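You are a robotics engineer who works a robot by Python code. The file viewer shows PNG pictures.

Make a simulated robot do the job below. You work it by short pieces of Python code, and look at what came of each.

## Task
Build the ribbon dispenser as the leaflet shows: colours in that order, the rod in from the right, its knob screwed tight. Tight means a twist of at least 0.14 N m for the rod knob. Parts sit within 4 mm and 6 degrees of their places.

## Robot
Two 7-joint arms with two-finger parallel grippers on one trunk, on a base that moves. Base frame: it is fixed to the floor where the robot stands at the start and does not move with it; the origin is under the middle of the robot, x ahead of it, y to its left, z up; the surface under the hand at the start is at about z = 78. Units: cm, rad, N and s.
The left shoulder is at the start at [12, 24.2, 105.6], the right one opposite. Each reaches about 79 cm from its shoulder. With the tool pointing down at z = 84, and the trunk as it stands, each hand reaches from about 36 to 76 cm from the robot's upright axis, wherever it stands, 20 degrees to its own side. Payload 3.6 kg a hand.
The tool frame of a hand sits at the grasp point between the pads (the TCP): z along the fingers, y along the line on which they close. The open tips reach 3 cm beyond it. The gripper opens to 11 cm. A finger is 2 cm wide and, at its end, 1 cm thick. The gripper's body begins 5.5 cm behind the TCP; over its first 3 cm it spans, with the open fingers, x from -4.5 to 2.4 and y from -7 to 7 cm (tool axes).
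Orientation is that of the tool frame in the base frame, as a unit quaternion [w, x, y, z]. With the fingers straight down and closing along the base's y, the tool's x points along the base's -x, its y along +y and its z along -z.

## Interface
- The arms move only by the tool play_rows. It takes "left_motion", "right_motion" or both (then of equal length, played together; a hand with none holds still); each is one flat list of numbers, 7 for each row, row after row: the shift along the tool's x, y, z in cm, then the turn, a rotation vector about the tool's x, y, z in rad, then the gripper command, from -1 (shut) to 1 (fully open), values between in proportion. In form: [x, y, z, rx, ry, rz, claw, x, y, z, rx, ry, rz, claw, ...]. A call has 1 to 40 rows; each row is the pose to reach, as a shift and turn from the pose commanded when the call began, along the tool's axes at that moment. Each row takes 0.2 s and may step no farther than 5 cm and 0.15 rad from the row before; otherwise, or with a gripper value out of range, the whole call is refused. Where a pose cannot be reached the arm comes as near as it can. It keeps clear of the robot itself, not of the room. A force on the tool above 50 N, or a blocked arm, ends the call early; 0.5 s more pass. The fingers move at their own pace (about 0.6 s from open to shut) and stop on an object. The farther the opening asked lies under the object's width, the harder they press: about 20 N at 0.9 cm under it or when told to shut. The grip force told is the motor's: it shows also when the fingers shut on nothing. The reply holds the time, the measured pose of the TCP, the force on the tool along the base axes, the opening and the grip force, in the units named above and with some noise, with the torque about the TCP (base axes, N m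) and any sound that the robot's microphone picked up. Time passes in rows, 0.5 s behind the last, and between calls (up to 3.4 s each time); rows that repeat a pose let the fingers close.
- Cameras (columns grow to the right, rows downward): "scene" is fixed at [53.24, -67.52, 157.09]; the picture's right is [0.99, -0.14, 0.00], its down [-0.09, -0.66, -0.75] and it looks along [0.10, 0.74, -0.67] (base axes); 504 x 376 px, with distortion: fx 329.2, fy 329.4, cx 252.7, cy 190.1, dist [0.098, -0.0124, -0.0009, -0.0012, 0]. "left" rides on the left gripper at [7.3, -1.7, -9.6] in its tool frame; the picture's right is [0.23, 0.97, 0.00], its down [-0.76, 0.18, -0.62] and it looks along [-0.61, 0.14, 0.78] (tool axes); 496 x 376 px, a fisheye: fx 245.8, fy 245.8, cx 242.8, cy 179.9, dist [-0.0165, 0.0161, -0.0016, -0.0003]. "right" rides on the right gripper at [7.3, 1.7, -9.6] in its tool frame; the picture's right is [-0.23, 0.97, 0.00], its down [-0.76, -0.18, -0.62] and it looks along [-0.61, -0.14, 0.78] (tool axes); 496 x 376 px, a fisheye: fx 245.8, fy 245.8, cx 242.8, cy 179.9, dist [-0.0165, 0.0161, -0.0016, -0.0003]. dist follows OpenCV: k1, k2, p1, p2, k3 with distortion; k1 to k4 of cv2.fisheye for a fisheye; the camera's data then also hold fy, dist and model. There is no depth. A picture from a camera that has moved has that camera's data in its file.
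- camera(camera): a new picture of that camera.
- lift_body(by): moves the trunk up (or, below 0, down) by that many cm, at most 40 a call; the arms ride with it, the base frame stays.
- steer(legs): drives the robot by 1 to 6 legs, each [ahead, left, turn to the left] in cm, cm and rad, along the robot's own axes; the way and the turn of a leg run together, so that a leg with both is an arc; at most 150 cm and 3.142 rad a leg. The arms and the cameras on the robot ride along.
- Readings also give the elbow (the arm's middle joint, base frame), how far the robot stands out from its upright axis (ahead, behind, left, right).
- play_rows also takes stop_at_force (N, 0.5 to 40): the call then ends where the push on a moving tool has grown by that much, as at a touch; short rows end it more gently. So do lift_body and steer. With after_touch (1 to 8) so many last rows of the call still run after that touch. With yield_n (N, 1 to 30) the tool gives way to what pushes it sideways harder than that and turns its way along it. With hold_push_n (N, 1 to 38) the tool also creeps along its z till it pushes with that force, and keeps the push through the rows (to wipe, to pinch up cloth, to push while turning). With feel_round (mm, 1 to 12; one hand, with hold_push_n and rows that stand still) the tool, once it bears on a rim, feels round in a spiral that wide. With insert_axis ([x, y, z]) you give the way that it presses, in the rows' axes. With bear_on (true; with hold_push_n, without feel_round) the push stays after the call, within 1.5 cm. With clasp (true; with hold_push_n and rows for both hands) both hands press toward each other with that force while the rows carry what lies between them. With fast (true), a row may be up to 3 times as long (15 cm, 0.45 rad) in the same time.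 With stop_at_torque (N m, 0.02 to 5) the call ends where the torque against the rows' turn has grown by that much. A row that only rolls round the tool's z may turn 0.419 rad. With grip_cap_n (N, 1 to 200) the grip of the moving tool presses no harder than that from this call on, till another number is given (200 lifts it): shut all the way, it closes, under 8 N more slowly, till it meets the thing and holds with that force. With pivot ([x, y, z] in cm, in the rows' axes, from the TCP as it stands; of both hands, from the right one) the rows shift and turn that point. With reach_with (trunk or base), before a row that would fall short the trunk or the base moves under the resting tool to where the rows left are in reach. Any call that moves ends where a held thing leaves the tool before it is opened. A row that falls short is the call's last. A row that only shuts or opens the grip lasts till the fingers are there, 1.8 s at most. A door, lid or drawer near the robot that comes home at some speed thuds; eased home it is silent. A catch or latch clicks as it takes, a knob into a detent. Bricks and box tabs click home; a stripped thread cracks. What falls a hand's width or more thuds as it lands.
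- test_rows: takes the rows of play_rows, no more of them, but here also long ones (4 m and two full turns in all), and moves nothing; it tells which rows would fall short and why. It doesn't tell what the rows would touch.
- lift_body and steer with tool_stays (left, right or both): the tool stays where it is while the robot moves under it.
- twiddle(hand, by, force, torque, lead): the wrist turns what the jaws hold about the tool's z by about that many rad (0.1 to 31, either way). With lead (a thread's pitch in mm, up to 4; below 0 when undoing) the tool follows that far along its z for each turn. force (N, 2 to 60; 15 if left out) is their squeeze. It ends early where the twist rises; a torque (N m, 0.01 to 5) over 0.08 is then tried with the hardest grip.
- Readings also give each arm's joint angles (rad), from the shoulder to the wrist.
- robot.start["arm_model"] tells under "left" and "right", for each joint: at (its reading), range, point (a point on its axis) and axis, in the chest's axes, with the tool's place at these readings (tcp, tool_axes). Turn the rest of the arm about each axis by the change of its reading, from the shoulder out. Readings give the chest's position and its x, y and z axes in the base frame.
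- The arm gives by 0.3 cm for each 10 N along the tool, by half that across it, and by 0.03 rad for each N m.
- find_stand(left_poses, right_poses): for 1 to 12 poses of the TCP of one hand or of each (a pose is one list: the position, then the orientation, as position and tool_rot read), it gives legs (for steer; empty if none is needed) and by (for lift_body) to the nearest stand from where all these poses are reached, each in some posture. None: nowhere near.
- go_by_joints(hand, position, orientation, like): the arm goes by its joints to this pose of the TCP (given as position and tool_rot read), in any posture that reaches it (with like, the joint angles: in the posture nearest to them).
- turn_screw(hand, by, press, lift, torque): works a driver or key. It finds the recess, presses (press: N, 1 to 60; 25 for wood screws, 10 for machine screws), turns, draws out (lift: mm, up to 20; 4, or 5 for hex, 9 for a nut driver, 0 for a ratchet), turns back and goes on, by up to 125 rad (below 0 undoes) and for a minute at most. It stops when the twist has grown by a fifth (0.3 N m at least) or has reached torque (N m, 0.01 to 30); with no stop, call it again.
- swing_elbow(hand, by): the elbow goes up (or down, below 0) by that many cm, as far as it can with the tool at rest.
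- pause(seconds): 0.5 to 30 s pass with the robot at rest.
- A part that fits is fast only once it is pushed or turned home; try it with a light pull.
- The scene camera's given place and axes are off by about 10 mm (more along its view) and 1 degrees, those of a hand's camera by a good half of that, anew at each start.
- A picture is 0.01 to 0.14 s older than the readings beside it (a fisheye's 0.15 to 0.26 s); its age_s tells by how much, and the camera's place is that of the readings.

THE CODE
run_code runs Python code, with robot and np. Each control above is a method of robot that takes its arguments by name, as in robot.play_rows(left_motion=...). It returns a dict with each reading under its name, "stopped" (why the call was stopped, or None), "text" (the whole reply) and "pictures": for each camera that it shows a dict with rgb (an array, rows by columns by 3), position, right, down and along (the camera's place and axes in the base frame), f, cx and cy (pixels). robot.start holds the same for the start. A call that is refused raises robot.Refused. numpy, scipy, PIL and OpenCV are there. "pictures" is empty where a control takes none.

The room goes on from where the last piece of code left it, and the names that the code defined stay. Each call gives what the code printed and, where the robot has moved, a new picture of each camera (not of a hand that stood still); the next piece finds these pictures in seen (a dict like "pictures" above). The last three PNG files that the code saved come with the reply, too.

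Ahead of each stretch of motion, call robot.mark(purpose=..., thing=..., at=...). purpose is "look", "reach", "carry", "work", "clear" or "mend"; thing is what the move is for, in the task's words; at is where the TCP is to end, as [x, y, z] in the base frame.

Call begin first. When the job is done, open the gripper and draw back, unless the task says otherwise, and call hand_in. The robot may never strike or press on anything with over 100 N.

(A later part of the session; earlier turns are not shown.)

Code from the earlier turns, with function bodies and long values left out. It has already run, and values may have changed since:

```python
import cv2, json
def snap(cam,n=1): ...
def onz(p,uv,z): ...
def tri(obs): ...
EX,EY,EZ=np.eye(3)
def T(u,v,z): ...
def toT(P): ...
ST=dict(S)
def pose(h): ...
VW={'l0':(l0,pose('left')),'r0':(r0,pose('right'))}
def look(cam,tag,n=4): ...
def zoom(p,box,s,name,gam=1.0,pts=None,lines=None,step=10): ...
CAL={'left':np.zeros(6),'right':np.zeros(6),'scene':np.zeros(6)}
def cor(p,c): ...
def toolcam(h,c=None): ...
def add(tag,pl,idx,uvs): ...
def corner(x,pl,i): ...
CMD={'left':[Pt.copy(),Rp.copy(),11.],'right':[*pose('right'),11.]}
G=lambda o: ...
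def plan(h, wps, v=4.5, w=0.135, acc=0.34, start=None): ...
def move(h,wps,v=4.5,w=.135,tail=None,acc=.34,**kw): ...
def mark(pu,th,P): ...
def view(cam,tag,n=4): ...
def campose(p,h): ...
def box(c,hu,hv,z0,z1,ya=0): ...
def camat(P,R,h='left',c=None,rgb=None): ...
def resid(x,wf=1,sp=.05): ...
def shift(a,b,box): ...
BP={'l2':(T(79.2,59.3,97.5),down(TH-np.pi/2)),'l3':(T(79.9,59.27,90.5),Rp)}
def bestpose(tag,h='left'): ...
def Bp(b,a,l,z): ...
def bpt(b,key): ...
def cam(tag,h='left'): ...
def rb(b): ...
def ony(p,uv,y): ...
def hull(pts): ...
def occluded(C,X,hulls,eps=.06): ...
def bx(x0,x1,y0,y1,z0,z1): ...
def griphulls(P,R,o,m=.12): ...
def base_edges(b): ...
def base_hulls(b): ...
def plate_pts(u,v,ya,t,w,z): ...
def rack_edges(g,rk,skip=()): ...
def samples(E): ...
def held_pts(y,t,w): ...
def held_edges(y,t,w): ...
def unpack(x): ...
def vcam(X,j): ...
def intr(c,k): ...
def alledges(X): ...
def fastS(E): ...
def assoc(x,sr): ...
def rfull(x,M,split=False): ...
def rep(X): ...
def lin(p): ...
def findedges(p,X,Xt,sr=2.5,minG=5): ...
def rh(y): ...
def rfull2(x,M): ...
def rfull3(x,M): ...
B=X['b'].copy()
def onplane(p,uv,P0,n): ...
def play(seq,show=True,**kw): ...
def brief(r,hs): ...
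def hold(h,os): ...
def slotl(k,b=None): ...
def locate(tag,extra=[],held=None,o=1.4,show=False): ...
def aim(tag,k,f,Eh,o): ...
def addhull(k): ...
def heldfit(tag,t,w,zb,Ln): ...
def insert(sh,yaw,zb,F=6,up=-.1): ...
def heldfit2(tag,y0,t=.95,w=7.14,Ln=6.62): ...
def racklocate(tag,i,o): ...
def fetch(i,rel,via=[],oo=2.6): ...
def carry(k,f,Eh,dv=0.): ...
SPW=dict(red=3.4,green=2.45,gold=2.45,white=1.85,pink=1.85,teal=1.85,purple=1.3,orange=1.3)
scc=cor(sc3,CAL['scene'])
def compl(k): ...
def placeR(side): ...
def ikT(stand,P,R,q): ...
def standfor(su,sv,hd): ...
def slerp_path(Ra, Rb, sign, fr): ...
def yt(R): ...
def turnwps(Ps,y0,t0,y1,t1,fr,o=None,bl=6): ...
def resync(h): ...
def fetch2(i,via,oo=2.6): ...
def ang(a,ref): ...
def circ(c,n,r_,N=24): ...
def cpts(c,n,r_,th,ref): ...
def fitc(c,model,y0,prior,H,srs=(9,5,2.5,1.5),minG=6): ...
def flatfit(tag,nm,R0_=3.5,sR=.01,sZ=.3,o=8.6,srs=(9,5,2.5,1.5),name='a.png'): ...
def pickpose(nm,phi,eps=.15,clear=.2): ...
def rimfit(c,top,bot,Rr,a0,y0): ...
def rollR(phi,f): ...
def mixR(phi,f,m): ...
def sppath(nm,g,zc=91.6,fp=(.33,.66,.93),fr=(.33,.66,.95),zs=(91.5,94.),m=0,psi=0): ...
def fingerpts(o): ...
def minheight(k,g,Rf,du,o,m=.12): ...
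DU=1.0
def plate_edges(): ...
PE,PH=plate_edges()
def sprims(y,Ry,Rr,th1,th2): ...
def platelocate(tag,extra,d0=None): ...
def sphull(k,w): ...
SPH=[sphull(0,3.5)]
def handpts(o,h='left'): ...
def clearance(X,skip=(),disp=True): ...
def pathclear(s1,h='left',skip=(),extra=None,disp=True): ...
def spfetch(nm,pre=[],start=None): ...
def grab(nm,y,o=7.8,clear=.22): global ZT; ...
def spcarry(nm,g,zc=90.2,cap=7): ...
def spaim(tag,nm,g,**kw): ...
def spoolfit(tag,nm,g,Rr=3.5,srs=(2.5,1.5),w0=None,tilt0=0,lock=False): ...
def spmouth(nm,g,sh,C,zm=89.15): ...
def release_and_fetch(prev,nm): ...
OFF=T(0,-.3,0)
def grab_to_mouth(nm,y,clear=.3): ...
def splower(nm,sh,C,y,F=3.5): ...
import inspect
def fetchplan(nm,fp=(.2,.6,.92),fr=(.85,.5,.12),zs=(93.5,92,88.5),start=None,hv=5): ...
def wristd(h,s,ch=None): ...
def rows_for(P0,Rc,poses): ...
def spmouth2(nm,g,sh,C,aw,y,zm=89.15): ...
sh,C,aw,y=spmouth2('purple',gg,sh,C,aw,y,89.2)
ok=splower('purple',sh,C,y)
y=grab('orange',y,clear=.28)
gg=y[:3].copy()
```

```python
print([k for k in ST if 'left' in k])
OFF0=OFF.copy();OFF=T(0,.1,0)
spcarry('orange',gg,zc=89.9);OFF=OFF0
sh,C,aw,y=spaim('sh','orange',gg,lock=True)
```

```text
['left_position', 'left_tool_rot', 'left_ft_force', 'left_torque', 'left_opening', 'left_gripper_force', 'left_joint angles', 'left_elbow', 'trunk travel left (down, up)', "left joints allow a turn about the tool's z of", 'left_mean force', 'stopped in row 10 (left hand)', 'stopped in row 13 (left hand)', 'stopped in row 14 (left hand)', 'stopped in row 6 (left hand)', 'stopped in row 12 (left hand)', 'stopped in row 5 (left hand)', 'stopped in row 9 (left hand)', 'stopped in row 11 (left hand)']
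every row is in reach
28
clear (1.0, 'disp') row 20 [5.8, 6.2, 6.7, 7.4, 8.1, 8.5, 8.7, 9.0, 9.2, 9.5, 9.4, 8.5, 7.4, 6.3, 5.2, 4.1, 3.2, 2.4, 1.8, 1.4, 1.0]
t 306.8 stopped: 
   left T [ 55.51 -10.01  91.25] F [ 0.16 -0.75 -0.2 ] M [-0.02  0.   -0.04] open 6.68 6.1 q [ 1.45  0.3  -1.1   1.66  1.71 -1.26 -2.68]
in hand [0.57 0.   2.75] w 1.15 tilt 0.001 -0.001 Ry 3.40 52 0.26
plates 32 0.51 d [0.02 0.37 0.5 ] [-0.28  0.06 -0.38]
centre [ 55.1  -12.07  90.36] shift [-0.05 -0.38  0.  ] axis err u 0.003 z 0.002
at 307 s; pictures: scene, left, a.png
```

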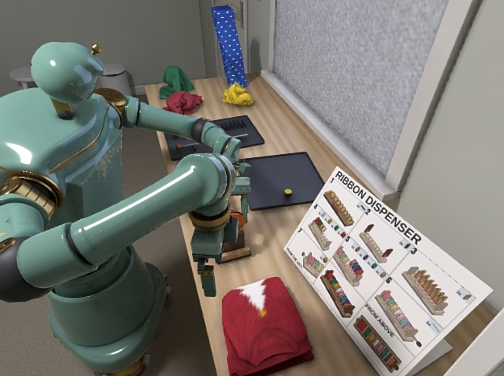

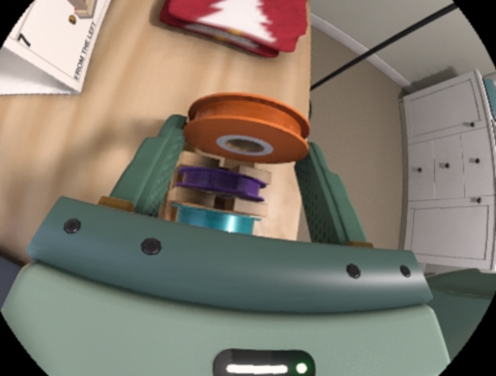

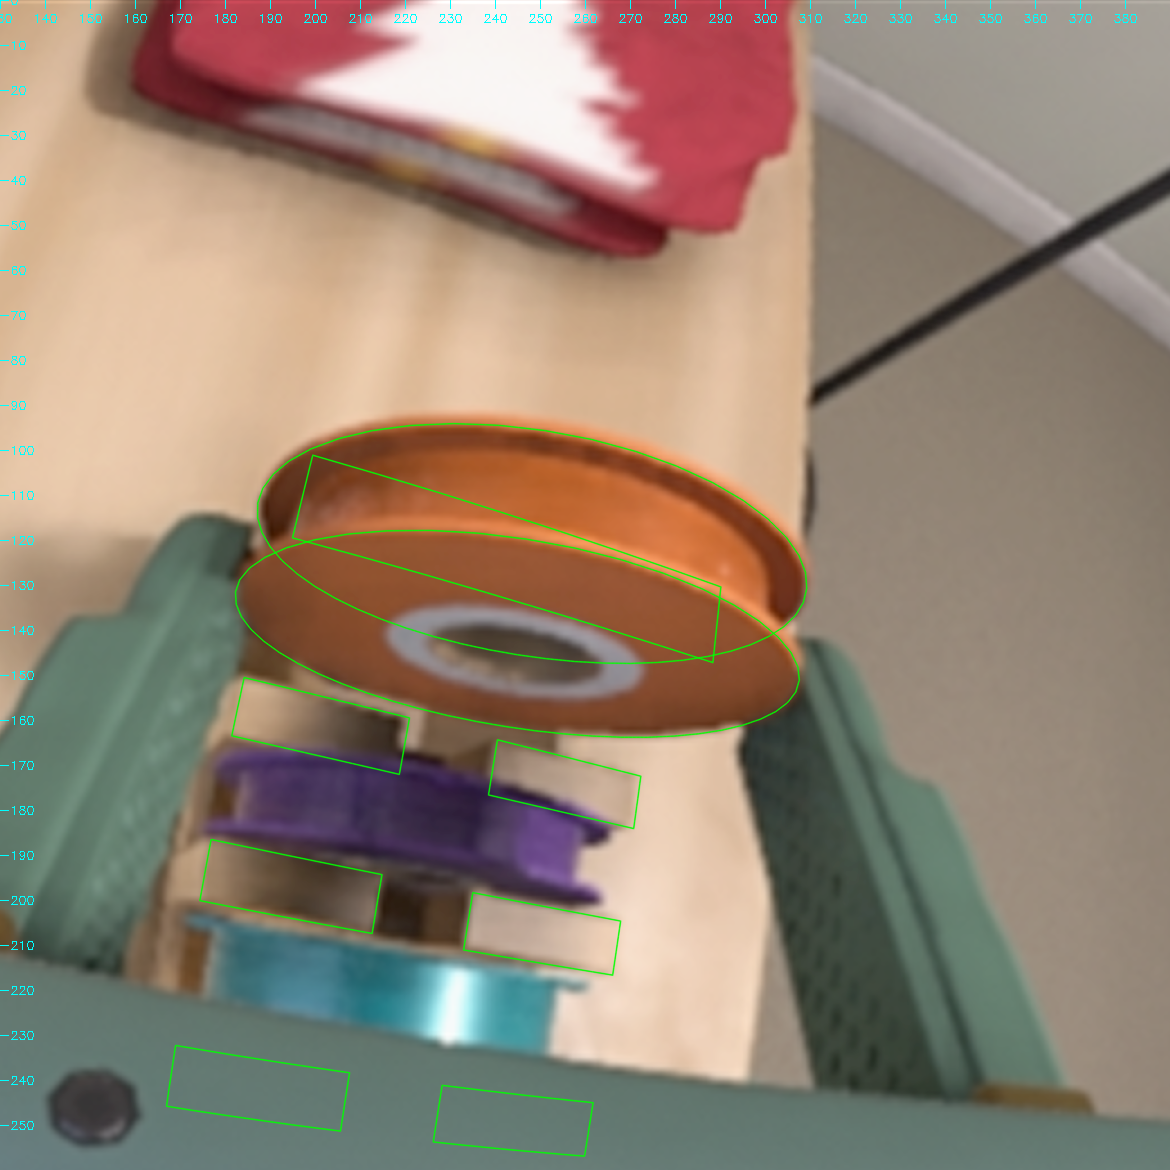

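```python
C=C-.45*EZ;sh=T(0,-.40,0)
sh,C,aw,y=spmouth('orange',gg,sh,C,89.2)
```

```text
t 307.8 stopped: 
   left T [ 55.58 -10.4   90.57] F [-0.24 -0.16  0.6 ] M [ 0.    0.   -0.01] open 6.68 5.3 q [ 1.44  0.29 -1.1   1.64  1.7  -1.25 -2.69]
in hand [0.57 0.01 2.75] w 1.15 tilt 0.002 0.002 Ry 3.40 51 0.19
plates 22 0.52 d [-0.04  0.5   0.01] [-0.07 -0.12 -2.33]
centre [ 55.05 -12.31  89.2 ] shift [-0.01 -0.14  0.  ] axis err u 0.005 z -0.002
at 308 s; pictures: scene, left, a.png
```

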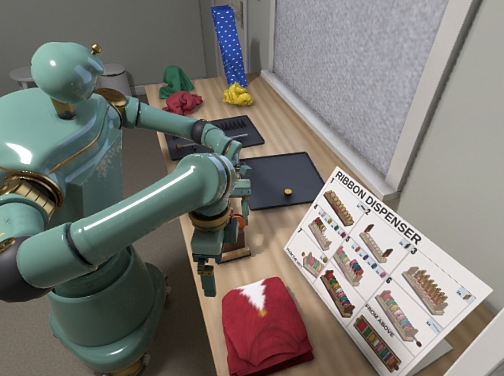

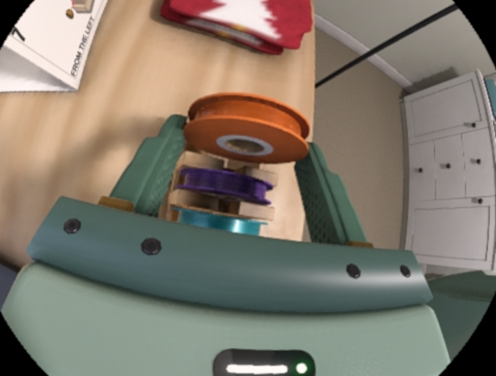

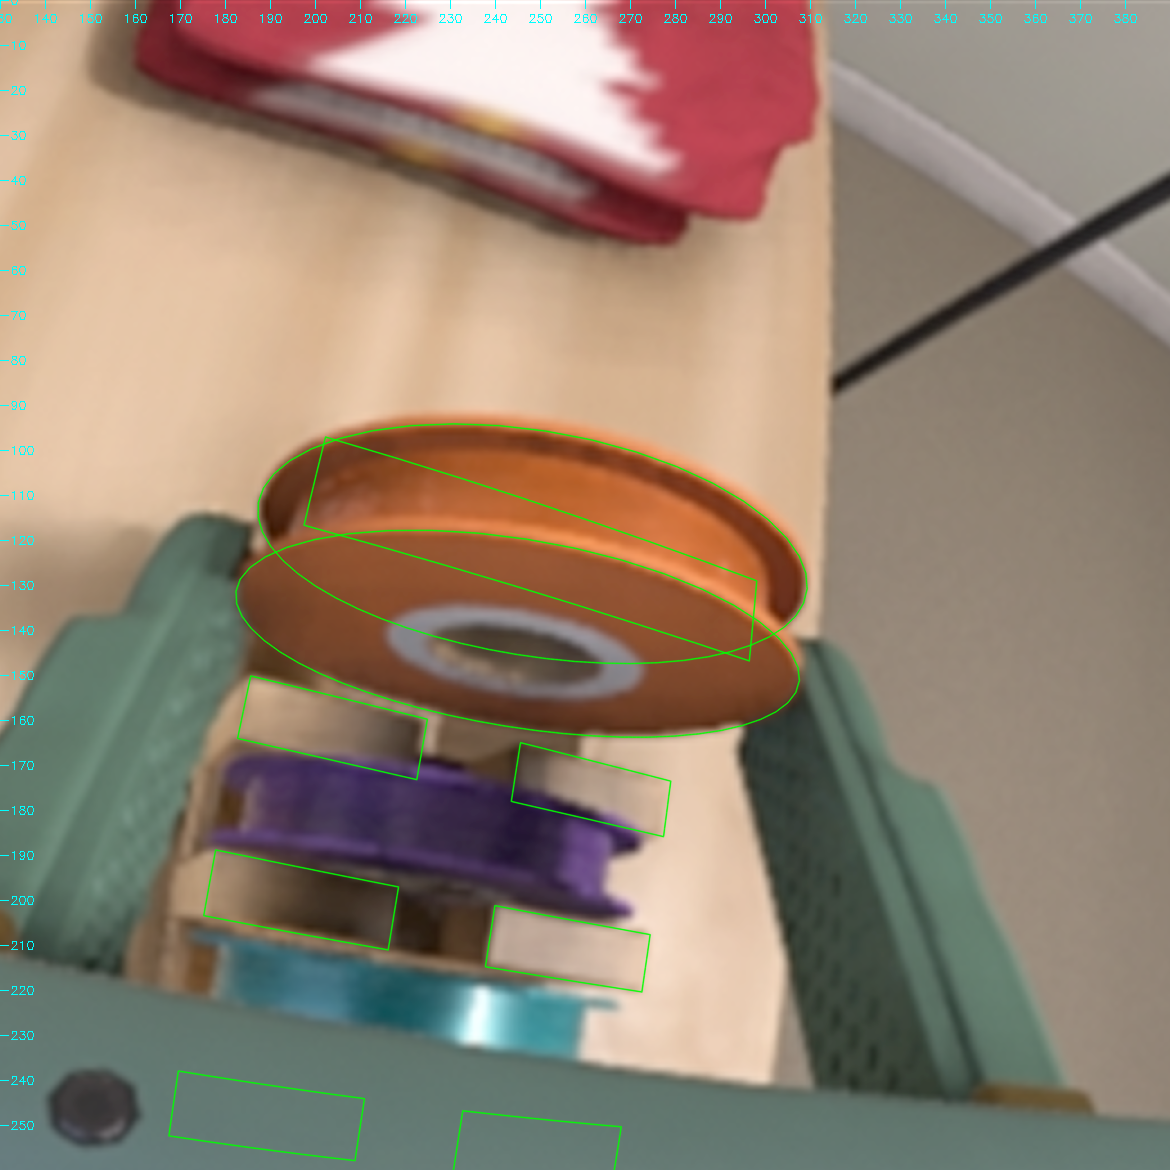

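```python
ok=splower('orange',sh,C,y);print(ok)
```

```text
centre to 86.06
every row is in reach
t 309.9 stopped: 
   left T [ 55.34 -10.44  87.45] F [-0.59 -0.9   0.3 ] M [-0.02  0.01  0.08] open 6.69 5.8 q [ 1.37  0.28 -1.11  1.63  1.65 -1.21 -2.74]
centre at 86.1 [48.33, 42.2, 92.51]
True
at 310 s; pictures: scene, left, b.png
```

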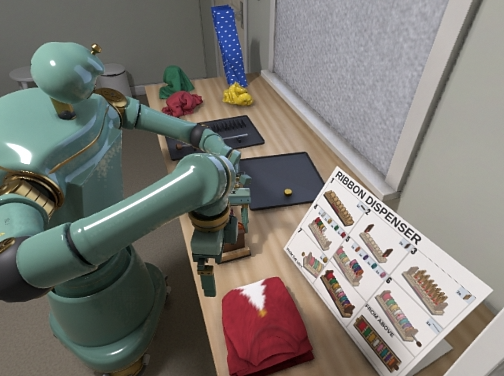

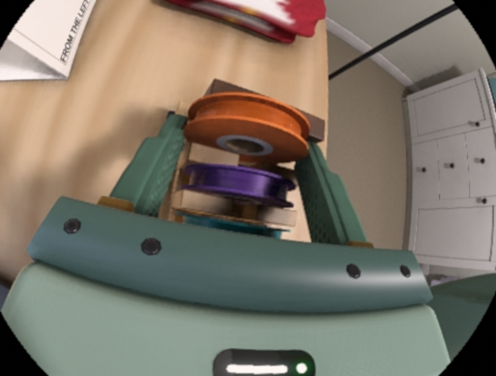

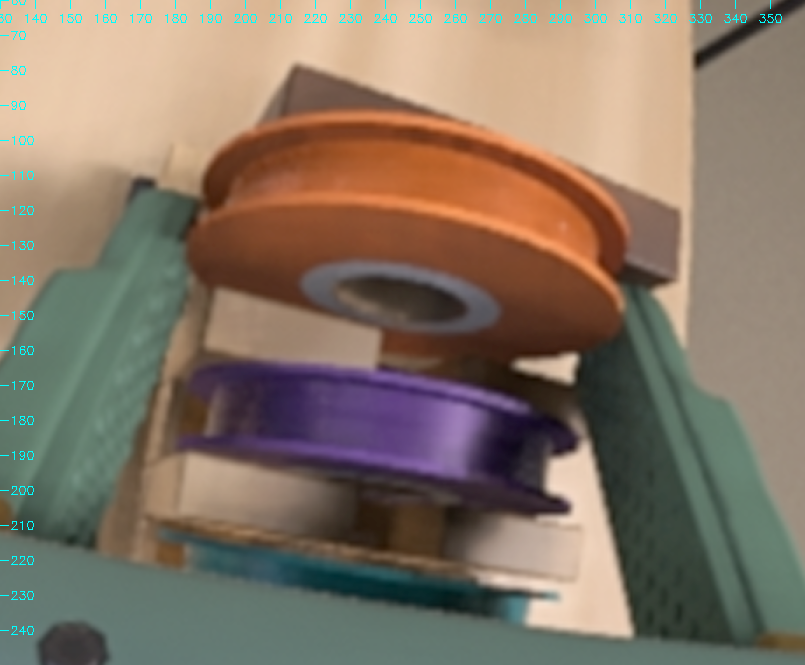

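```python
P,R,_=CMD['left'];mark('clear','orange spool',P+5*EZ);SPH.append(sphull(7,SPW['orange']))
play({'left':hold('left',[8.2])+[(P+z*EZ,R,8.4) for z in(.6,1.8,3.4,4.6,5.0)]});look('left','sr');BP['sr']=tuple(CMD['left'][:2]);zoom(VW['sr'][0],(130,40,360,250),4,'c.png',.8)
p=look('scene','sc');zoom(p,(140,100,400,376),4,'a.png',.8)
```

```text
t 311.8 stopped: 
   left T [ 55.63 -10.37  92.5 ] F [-0.65  0.33 -0.1 ] M [-0.02  0.    0.01] open 8.4 0.0 q [ 1.47  0.28 -1.09  1.64  1.73 -1.28 -2.66]
at 312 s; pictures: scene, left, c.png, a.png
```

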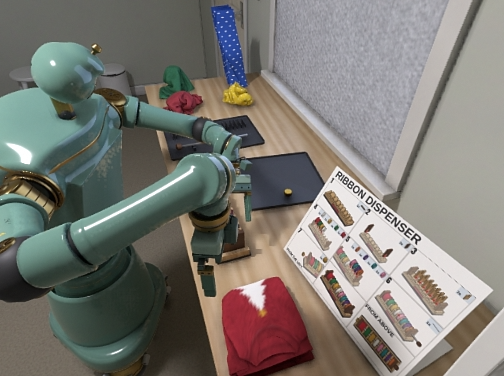

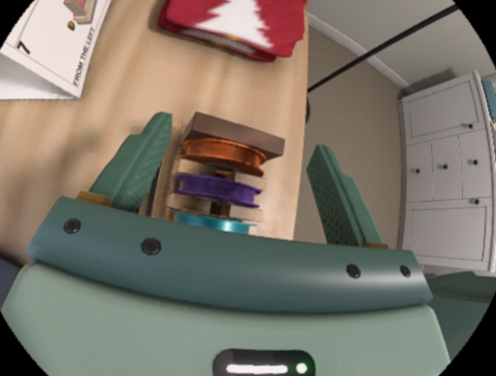

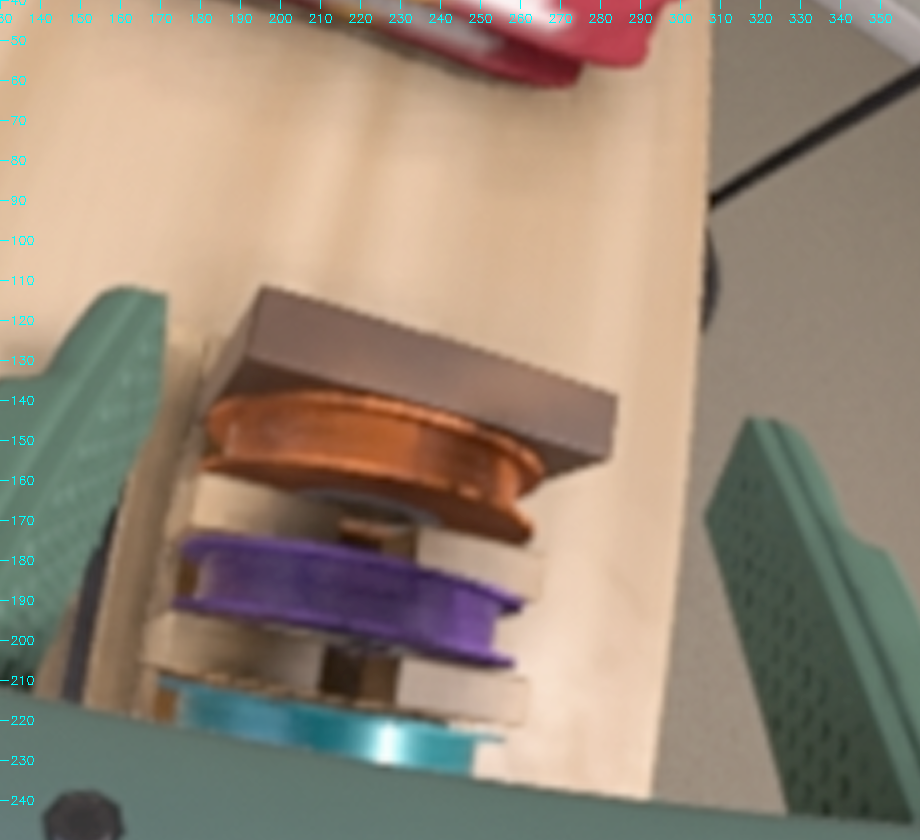

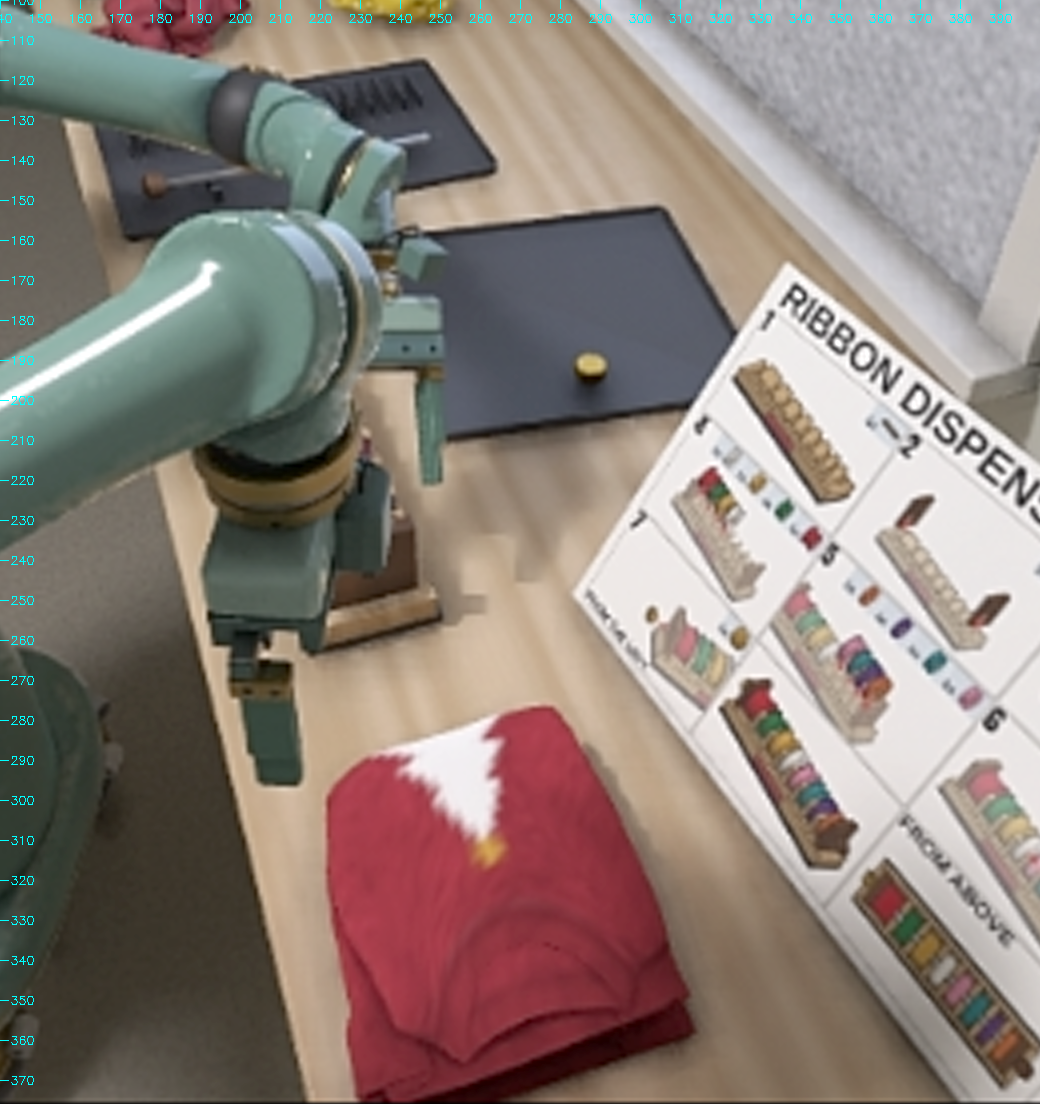

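```python
c=cam('sr');zoom(c,(140,0,330,90),6,'a.png',.8)
p=look('scene','sc',8);zoom(p,(210,265,325,376),8,'b.png',.7)
print(list(VW.keys()))
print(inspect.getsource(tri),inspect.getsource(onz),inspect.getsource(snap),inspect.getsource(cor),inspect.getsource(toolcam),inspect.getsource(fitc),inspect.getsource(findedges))
print(type(scc),{k:v for k,v in scc.items() if k!='rgb'} if isinstance(scc,dict) else '')
```

```text
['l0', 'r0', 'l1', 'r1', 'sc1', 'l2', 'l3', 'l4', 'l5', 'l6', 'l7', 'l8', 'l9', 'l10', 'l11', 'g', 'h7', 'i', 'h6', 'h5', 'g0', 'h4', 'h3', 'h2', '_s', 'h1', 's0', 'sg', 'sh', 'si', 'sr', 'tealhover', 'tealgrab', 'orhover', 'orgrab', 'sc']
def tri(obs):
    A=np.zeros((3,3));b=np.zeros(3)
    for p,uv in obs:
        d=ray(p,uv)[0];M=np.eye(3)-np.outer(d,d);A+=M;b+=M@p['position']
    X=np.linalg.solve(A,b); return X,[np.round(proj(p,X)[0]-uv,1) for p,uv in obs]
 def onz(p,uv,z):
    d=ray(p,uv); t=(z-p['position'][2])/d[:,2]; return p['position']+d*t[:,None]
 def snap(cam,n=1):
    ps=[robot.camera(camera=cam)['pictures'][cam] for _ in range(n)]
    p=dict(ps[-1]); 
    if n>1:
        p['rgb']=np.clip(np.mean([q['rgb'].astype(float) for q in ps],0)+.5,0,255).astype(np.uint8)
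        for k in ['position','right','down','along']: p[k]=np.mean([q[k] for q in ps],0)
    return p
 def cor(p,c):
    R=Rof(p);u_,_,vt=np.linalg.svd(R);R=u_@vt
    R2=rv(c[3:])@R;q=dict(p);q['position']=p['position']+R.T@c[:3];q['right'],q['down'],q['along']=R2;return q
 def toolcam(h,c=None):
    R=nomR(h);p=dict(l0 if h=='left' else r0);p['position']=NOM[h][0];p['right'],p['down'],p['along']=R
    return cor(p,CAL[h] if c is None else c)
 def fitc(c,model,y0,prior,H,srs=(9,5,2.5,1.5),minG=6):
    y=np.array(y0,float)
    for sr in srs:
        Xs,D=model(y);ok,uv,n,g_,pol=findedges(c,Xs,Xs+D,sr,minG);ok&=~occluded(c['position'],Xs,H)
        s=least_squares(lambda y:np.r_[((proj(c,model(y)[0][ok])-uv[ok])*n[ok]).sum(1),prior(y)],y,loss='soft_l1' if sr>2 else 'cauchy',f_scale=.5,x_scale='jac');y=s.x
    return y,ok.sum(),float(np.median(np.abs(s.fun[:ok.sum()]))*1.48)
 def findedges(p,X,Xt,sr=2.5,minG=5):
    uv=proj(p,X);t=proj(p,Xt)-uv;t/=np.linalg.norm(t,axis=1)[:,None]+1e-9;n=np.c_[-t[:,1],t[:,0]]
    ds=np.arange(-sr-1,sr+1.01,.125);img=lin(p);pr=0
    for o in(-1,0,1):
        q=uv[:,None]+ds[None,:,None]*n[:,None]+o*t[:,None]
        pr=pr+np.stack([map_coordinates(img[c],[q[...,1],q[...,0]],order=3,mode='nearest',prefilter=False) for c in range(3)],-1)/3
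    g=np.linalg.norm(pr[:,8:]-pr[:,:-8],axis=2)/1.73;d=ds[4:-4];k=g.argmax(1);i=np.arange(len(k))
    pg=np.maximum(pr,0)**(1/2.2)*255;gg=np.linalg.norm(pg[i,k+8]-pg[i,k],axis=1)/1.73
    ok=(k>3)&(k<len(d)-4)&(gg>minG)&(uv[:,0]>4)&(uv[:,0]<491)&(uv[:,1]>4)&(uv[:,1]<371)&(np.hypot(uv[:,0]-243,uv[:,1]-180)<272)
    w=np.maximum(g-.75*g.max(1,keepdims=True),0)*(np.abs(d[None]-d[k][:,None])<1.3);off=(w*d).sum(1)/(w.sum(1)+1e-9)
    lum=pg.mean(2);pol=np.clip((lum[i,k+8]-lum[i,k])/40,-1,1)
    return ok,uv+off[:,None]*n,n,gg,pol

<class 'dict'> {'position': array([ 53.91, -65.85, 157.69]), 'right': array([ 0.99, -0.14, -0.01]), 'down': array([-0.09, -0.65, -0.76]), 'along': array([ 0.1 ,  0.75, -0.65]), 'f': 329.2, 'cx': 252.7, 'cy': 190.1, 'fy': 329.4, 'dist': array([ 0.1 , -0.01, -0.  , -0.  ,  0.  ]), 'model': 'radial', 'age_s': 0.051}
at 312 s; pictures: a.png, b.png
```

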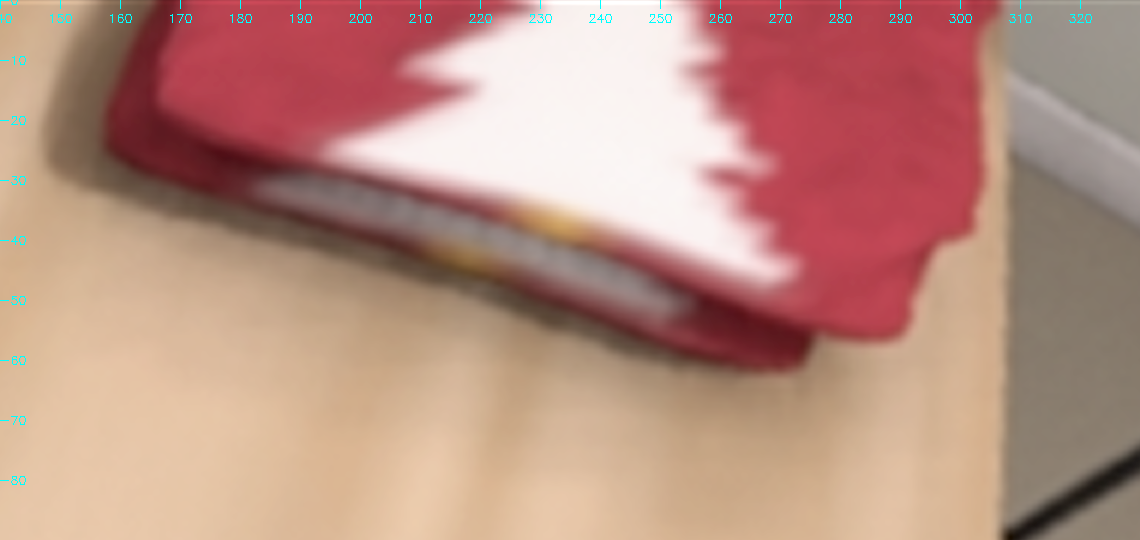

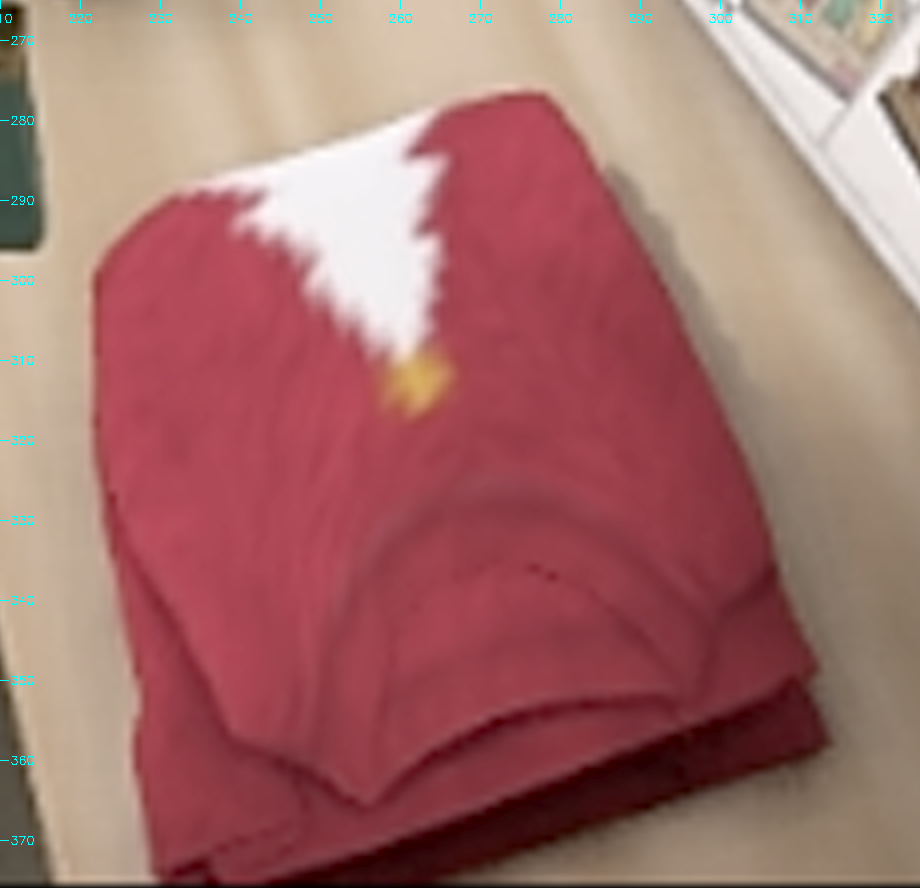

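```python
sc=dict(scc);sc['rgb']=VW['sc'][0]['rgb']
for a,b in[((220,15),(260.8,283.8)),((206,11),(265.8,285)),((256,28.5),(243,289.5)),((269,27.5),(239,292.5))]:
    X,e=tri([(c,np.array(a)),(sc,np.array(b))]);print(toT(X),e)
look('right','rr');cr=cam('rr','right');zoom(cr,(0,0,496,376),2.2,'a.png',.8,step=50)
print(toT(cr['position']),pose('right'),CMD['right'])
```

```text
[ 57.34 -29.33  83.02] [array([-0.5, -0.3]), array([-0.3,  0. ])]
[ 58.77 -29.77  82.45] [array([0.8, 0.5]), array([ 0.4, -0.1])]
[ 52.7  -29.38  82.97] [array([1. , 0.7]), array([ 0.6, -0. ])]
[ 51.36 -30.07  83.36] [array([0.5, 0.3]), array([0.3, 0. ])]
[ 39.45 -31.39 116.39] (array([ 51.55, -26.01, 106.86]), array([[-0.98,  0.2 , -0.  ],
       [ 0.2 ,  0.98,  0.  ],
       [ 0.  , -0.  , -1.  ]])) [array([ 51.63, -26.11, 106.76]), array([[-0.98,  0.2 , -0.  ],
       [ 0.2 ,  0.98,  0.  ],
       [ 0.  , -0.  , -1.  ]]), 11.0]
at 312 s; pictures: a.png
```

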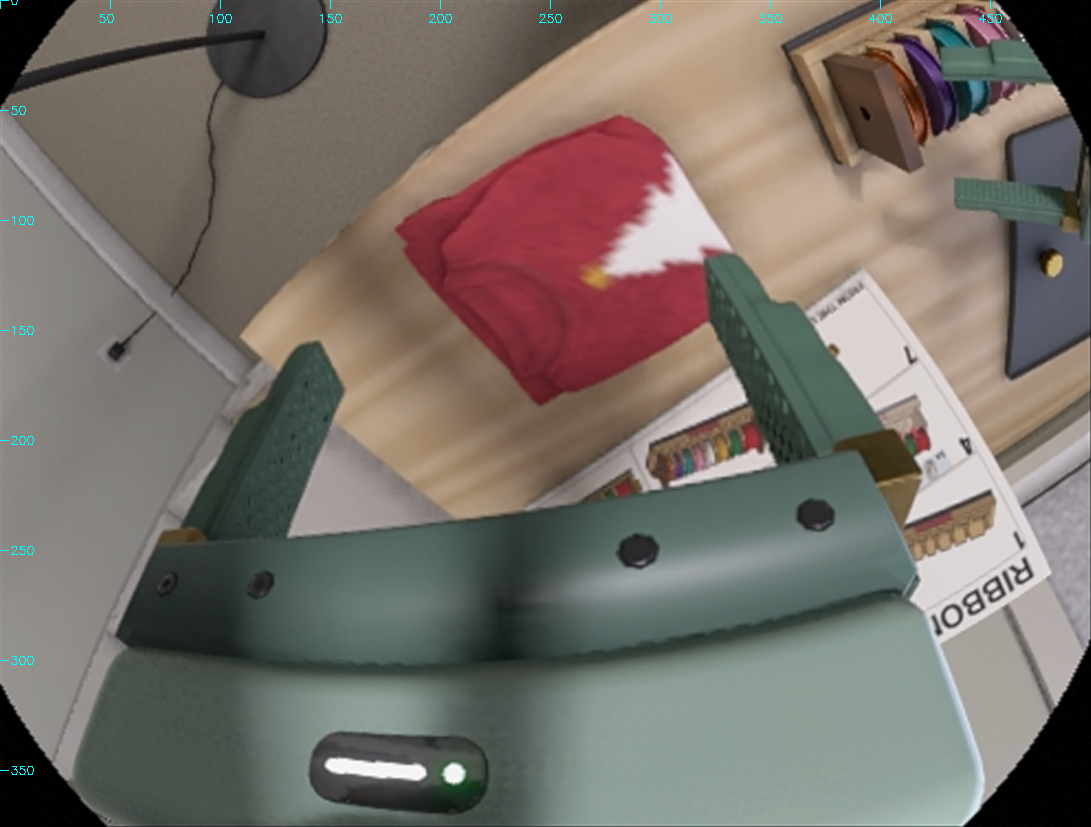

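```python
look('right','rr',10);cr=cam('rr','right')
zoom(cr,(345,0,465,100),9,'a.png',.8,lines=[e[:2] for e in PE])
zoom(cr,(170,40,340,195),6,'b.png',.6)
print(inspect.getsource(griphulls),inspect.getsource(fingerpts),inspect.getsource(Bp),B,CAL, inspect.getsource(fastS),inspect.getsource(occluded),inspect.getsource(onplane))
print(len(PE),PE[0])
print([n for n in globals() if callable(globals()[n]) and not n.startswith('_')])
```

```text
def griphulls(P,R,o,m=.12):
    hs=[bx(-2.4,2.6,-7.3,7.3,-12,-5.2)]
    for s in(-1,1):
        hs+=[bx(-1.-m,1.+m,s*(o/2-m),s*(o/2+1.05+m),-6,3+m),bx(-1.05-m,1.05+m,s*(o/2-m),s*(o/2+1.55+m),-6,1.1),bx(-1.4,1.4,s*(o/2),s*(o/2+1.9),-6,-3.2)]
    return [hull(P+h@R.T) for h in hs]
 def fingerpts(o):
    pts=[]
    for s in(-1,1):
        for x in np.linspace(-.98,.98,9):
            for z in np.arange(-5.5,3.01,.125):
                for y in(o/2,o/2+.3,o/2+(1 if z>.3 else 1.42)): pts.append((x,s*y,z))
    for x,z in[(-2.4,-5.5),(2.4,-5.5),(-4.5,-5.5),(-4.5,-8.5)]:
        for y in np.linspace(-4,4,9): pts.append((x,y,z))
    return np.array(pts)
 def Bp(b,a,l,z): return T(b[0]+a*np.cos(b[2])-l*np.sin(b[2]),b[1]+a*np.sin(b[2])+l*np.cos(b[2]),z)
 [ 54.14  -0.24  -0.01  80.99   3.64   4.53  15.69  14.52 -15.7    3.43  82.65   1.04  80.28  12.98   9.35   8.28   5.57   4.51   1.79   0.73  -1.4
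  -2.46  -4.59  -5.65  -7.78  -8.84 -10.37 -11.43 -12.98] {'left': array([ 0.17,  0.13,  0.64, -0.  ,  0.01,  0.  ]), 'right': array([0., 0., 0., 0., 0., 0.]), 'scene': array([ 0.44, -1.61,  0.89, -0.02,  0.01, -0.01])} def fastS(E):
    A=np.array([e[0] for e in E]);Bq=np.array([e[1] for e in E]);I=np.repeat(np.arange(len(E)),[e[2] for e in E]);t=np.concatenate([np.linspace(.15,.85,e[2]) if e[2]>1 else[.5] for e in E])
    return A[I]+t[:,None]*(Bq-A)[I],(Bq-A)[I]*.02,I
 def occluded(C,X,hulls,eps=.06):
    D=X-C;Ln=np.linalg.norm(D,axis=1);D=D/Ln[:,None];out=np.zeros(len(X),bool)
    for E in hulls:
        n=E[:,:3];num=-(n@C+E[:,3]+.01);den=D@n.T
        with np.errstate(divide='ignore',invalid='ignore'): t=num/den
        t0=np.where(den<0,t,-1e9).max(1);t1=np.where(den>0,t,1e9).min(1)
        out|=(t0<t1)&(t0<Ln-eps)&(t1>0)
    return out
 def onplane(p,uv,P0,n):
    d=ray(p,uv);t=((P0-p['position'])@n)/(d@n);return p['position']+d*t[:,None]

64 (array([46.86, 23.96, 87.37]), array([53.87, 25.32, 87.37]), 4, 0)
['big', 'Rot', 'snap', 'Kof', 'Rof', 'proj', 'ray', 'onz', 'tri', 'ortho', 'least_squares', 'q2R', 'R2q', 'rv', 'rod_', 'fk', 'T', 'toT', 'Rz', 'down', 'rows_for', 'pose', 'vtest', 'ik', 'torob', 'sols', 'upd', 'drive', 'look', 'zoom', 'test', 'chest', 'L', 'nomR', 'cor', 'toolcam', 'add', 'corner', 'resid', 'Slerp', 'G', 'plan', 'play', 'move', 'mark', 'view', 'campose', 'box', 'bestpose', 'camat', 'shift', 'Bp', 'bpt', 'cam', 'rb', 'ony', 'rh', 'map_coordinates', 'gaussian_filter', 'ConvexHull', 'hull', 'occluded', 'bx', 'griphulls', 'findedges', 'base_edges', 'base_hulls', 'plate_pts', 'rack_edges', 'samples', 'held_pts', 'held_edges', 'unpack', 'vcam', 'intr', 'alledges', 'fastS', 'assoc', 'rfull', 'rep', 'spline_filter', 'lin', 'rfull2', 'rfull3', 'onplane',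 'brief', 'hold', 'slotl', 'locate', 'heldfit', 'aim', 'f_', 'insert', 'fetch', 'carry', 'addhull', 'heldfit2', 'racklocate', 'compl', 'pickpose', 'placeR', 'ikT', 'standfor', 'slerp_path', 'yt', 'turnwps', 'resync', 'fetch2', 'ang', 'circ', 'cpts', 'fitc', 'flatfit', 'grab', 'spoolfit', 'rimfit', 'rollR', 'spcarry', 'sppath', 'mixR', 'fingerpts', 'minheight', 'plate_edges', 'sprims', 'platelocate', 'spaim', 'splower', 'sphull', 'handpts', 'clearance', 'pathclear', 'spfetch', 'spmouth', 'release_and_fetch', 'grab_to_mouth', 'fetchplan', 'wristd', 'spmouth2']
at 312 s; pictures: a.png, b.png
```

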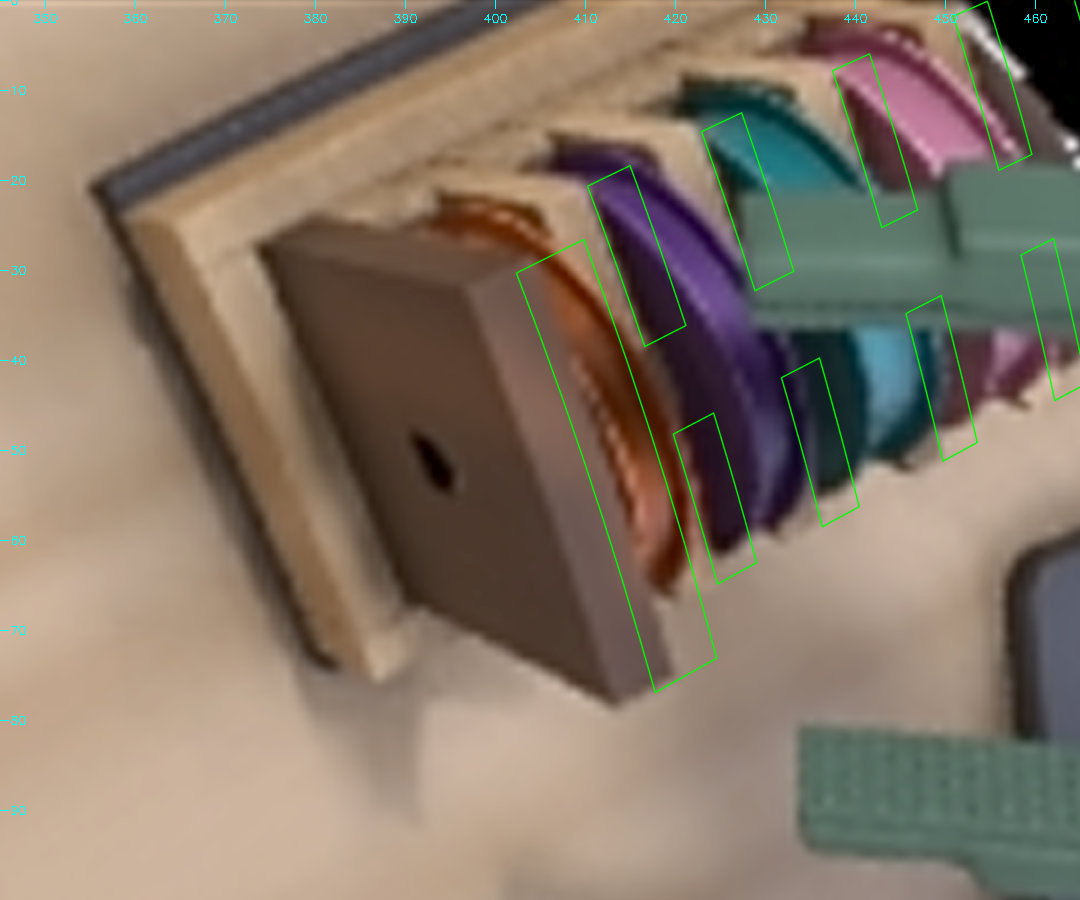

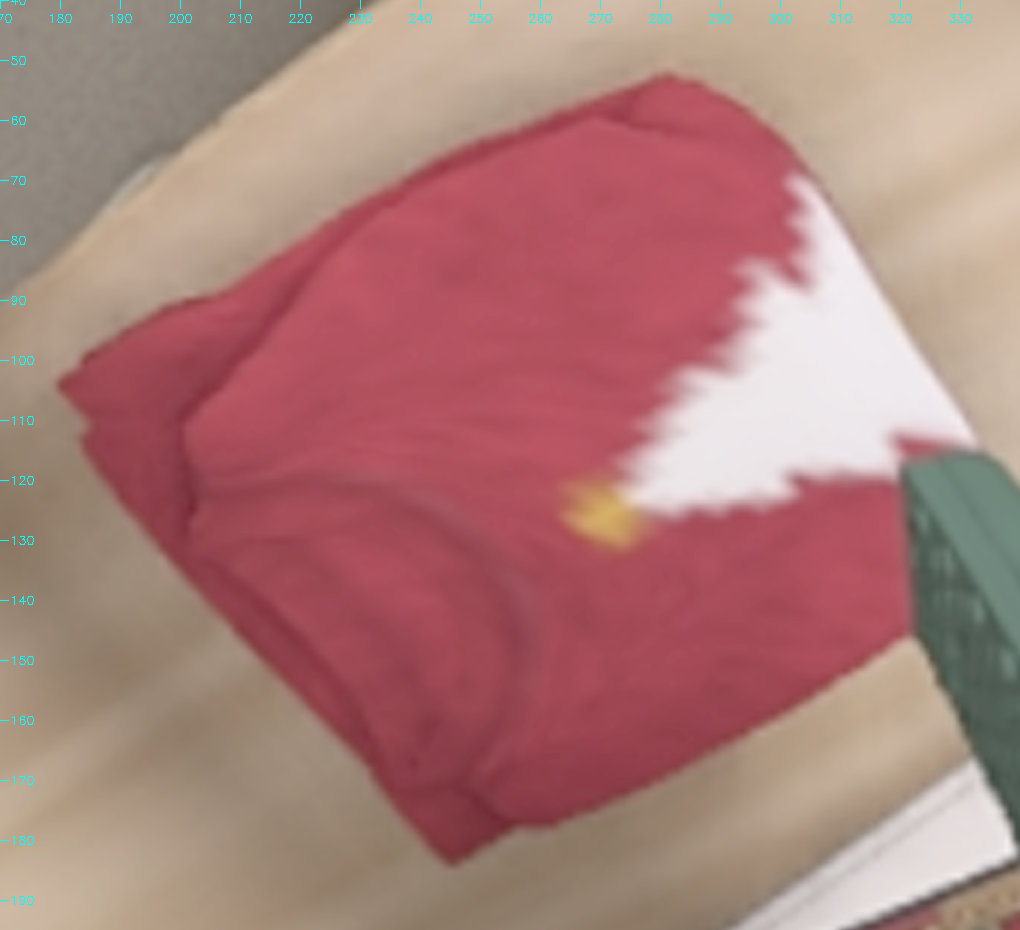

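```python
def blob(rgb,uv,r=11):
    x,y=int(uv[0]),int(uv[1]);a=rgb[y-r:y+r+1,x-r:x+r+1].astype(float);gch=a[...,1]-a[...,0]*.5-a[...,2]*.3
    ring=np.r_[gch[0],gch[-1],gch[:,0],gch[:,-1]];lo=np.percentile(gch,8);th=(np.median(ring)+lo)/2
    m=(gch<th).astype(np.uint8);n,lab=cv2.connectedComponents(m);m=lab==lab[r,r] if lab[r,r] else m>0
    from scipy.ndimage import binary_fill_holes
    m=binary_fill_holes(m);yy,xx=np.nonzero(m);return np.array([x-r+xx.mean(),y-r+yy.mean()]),m.sum()
cl=toolcam('left');LS=[blob(VW['sr'][0]['rgb'],p) for p in[(72,226),(150,246),(353,271),(405,270)]];RS=[blob(VW['rr'][0]['rgb'],p) for p in[(76,265),(118,266),(290,250),(370,234)]]
print(LS,RS)
for xx in(2.0,2.4):
    print(xx,[onplane(cl,p[0][None],np.array([xx,0,0]),np.array([1.,0,0]))[0] for p in LS])
zoom(VW['rr'][0],(40,100,420,290),3,'a.png',.7,pts=[p[0] for p in RS],step=20)
zoom(VW['sr'][0],(40,100,420,290),3,'b.png',.7,pts=[p[0] for p in LS],step=20)
zoom(VW['orhover'][0],(170,90,225,135),16,'c.png',.6,step=5)
```

```text
[(array([ 71.81, 225.85]), np.int64(198)), (array([150.66, 246.12]), np.int64(272)), (array([352.74, 270.56]), np.int64(149)), (array([404.59, 270.52]), np.int64(87))] [(array([ 76.32, 265.86]), np.int64(65)), (array([118.19, 265.71]), np.int64(114)), (array([289.79, 250.37]), np.int64(232)), (array([370.46, 233.99]), np.int64(207))]
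2.0 [array([ 2.  , -4.7 , -6.05]), array([ 2.  , -2.54, -6.05]), array([ 2.  ,  2.7 , -6.06]), array([ 2.  ,  4.86, -6.06])]
2.4 [array([ 2.4 , -4.42, -6.31]), array([ 2.4 , -2.44, -6.31]), array([ 2.4 ,  2.36, -6.32]), array([ 2.4 ,  4.34, -6.31])]
at 312 s; pictures: a.png, b.png, c.png
```

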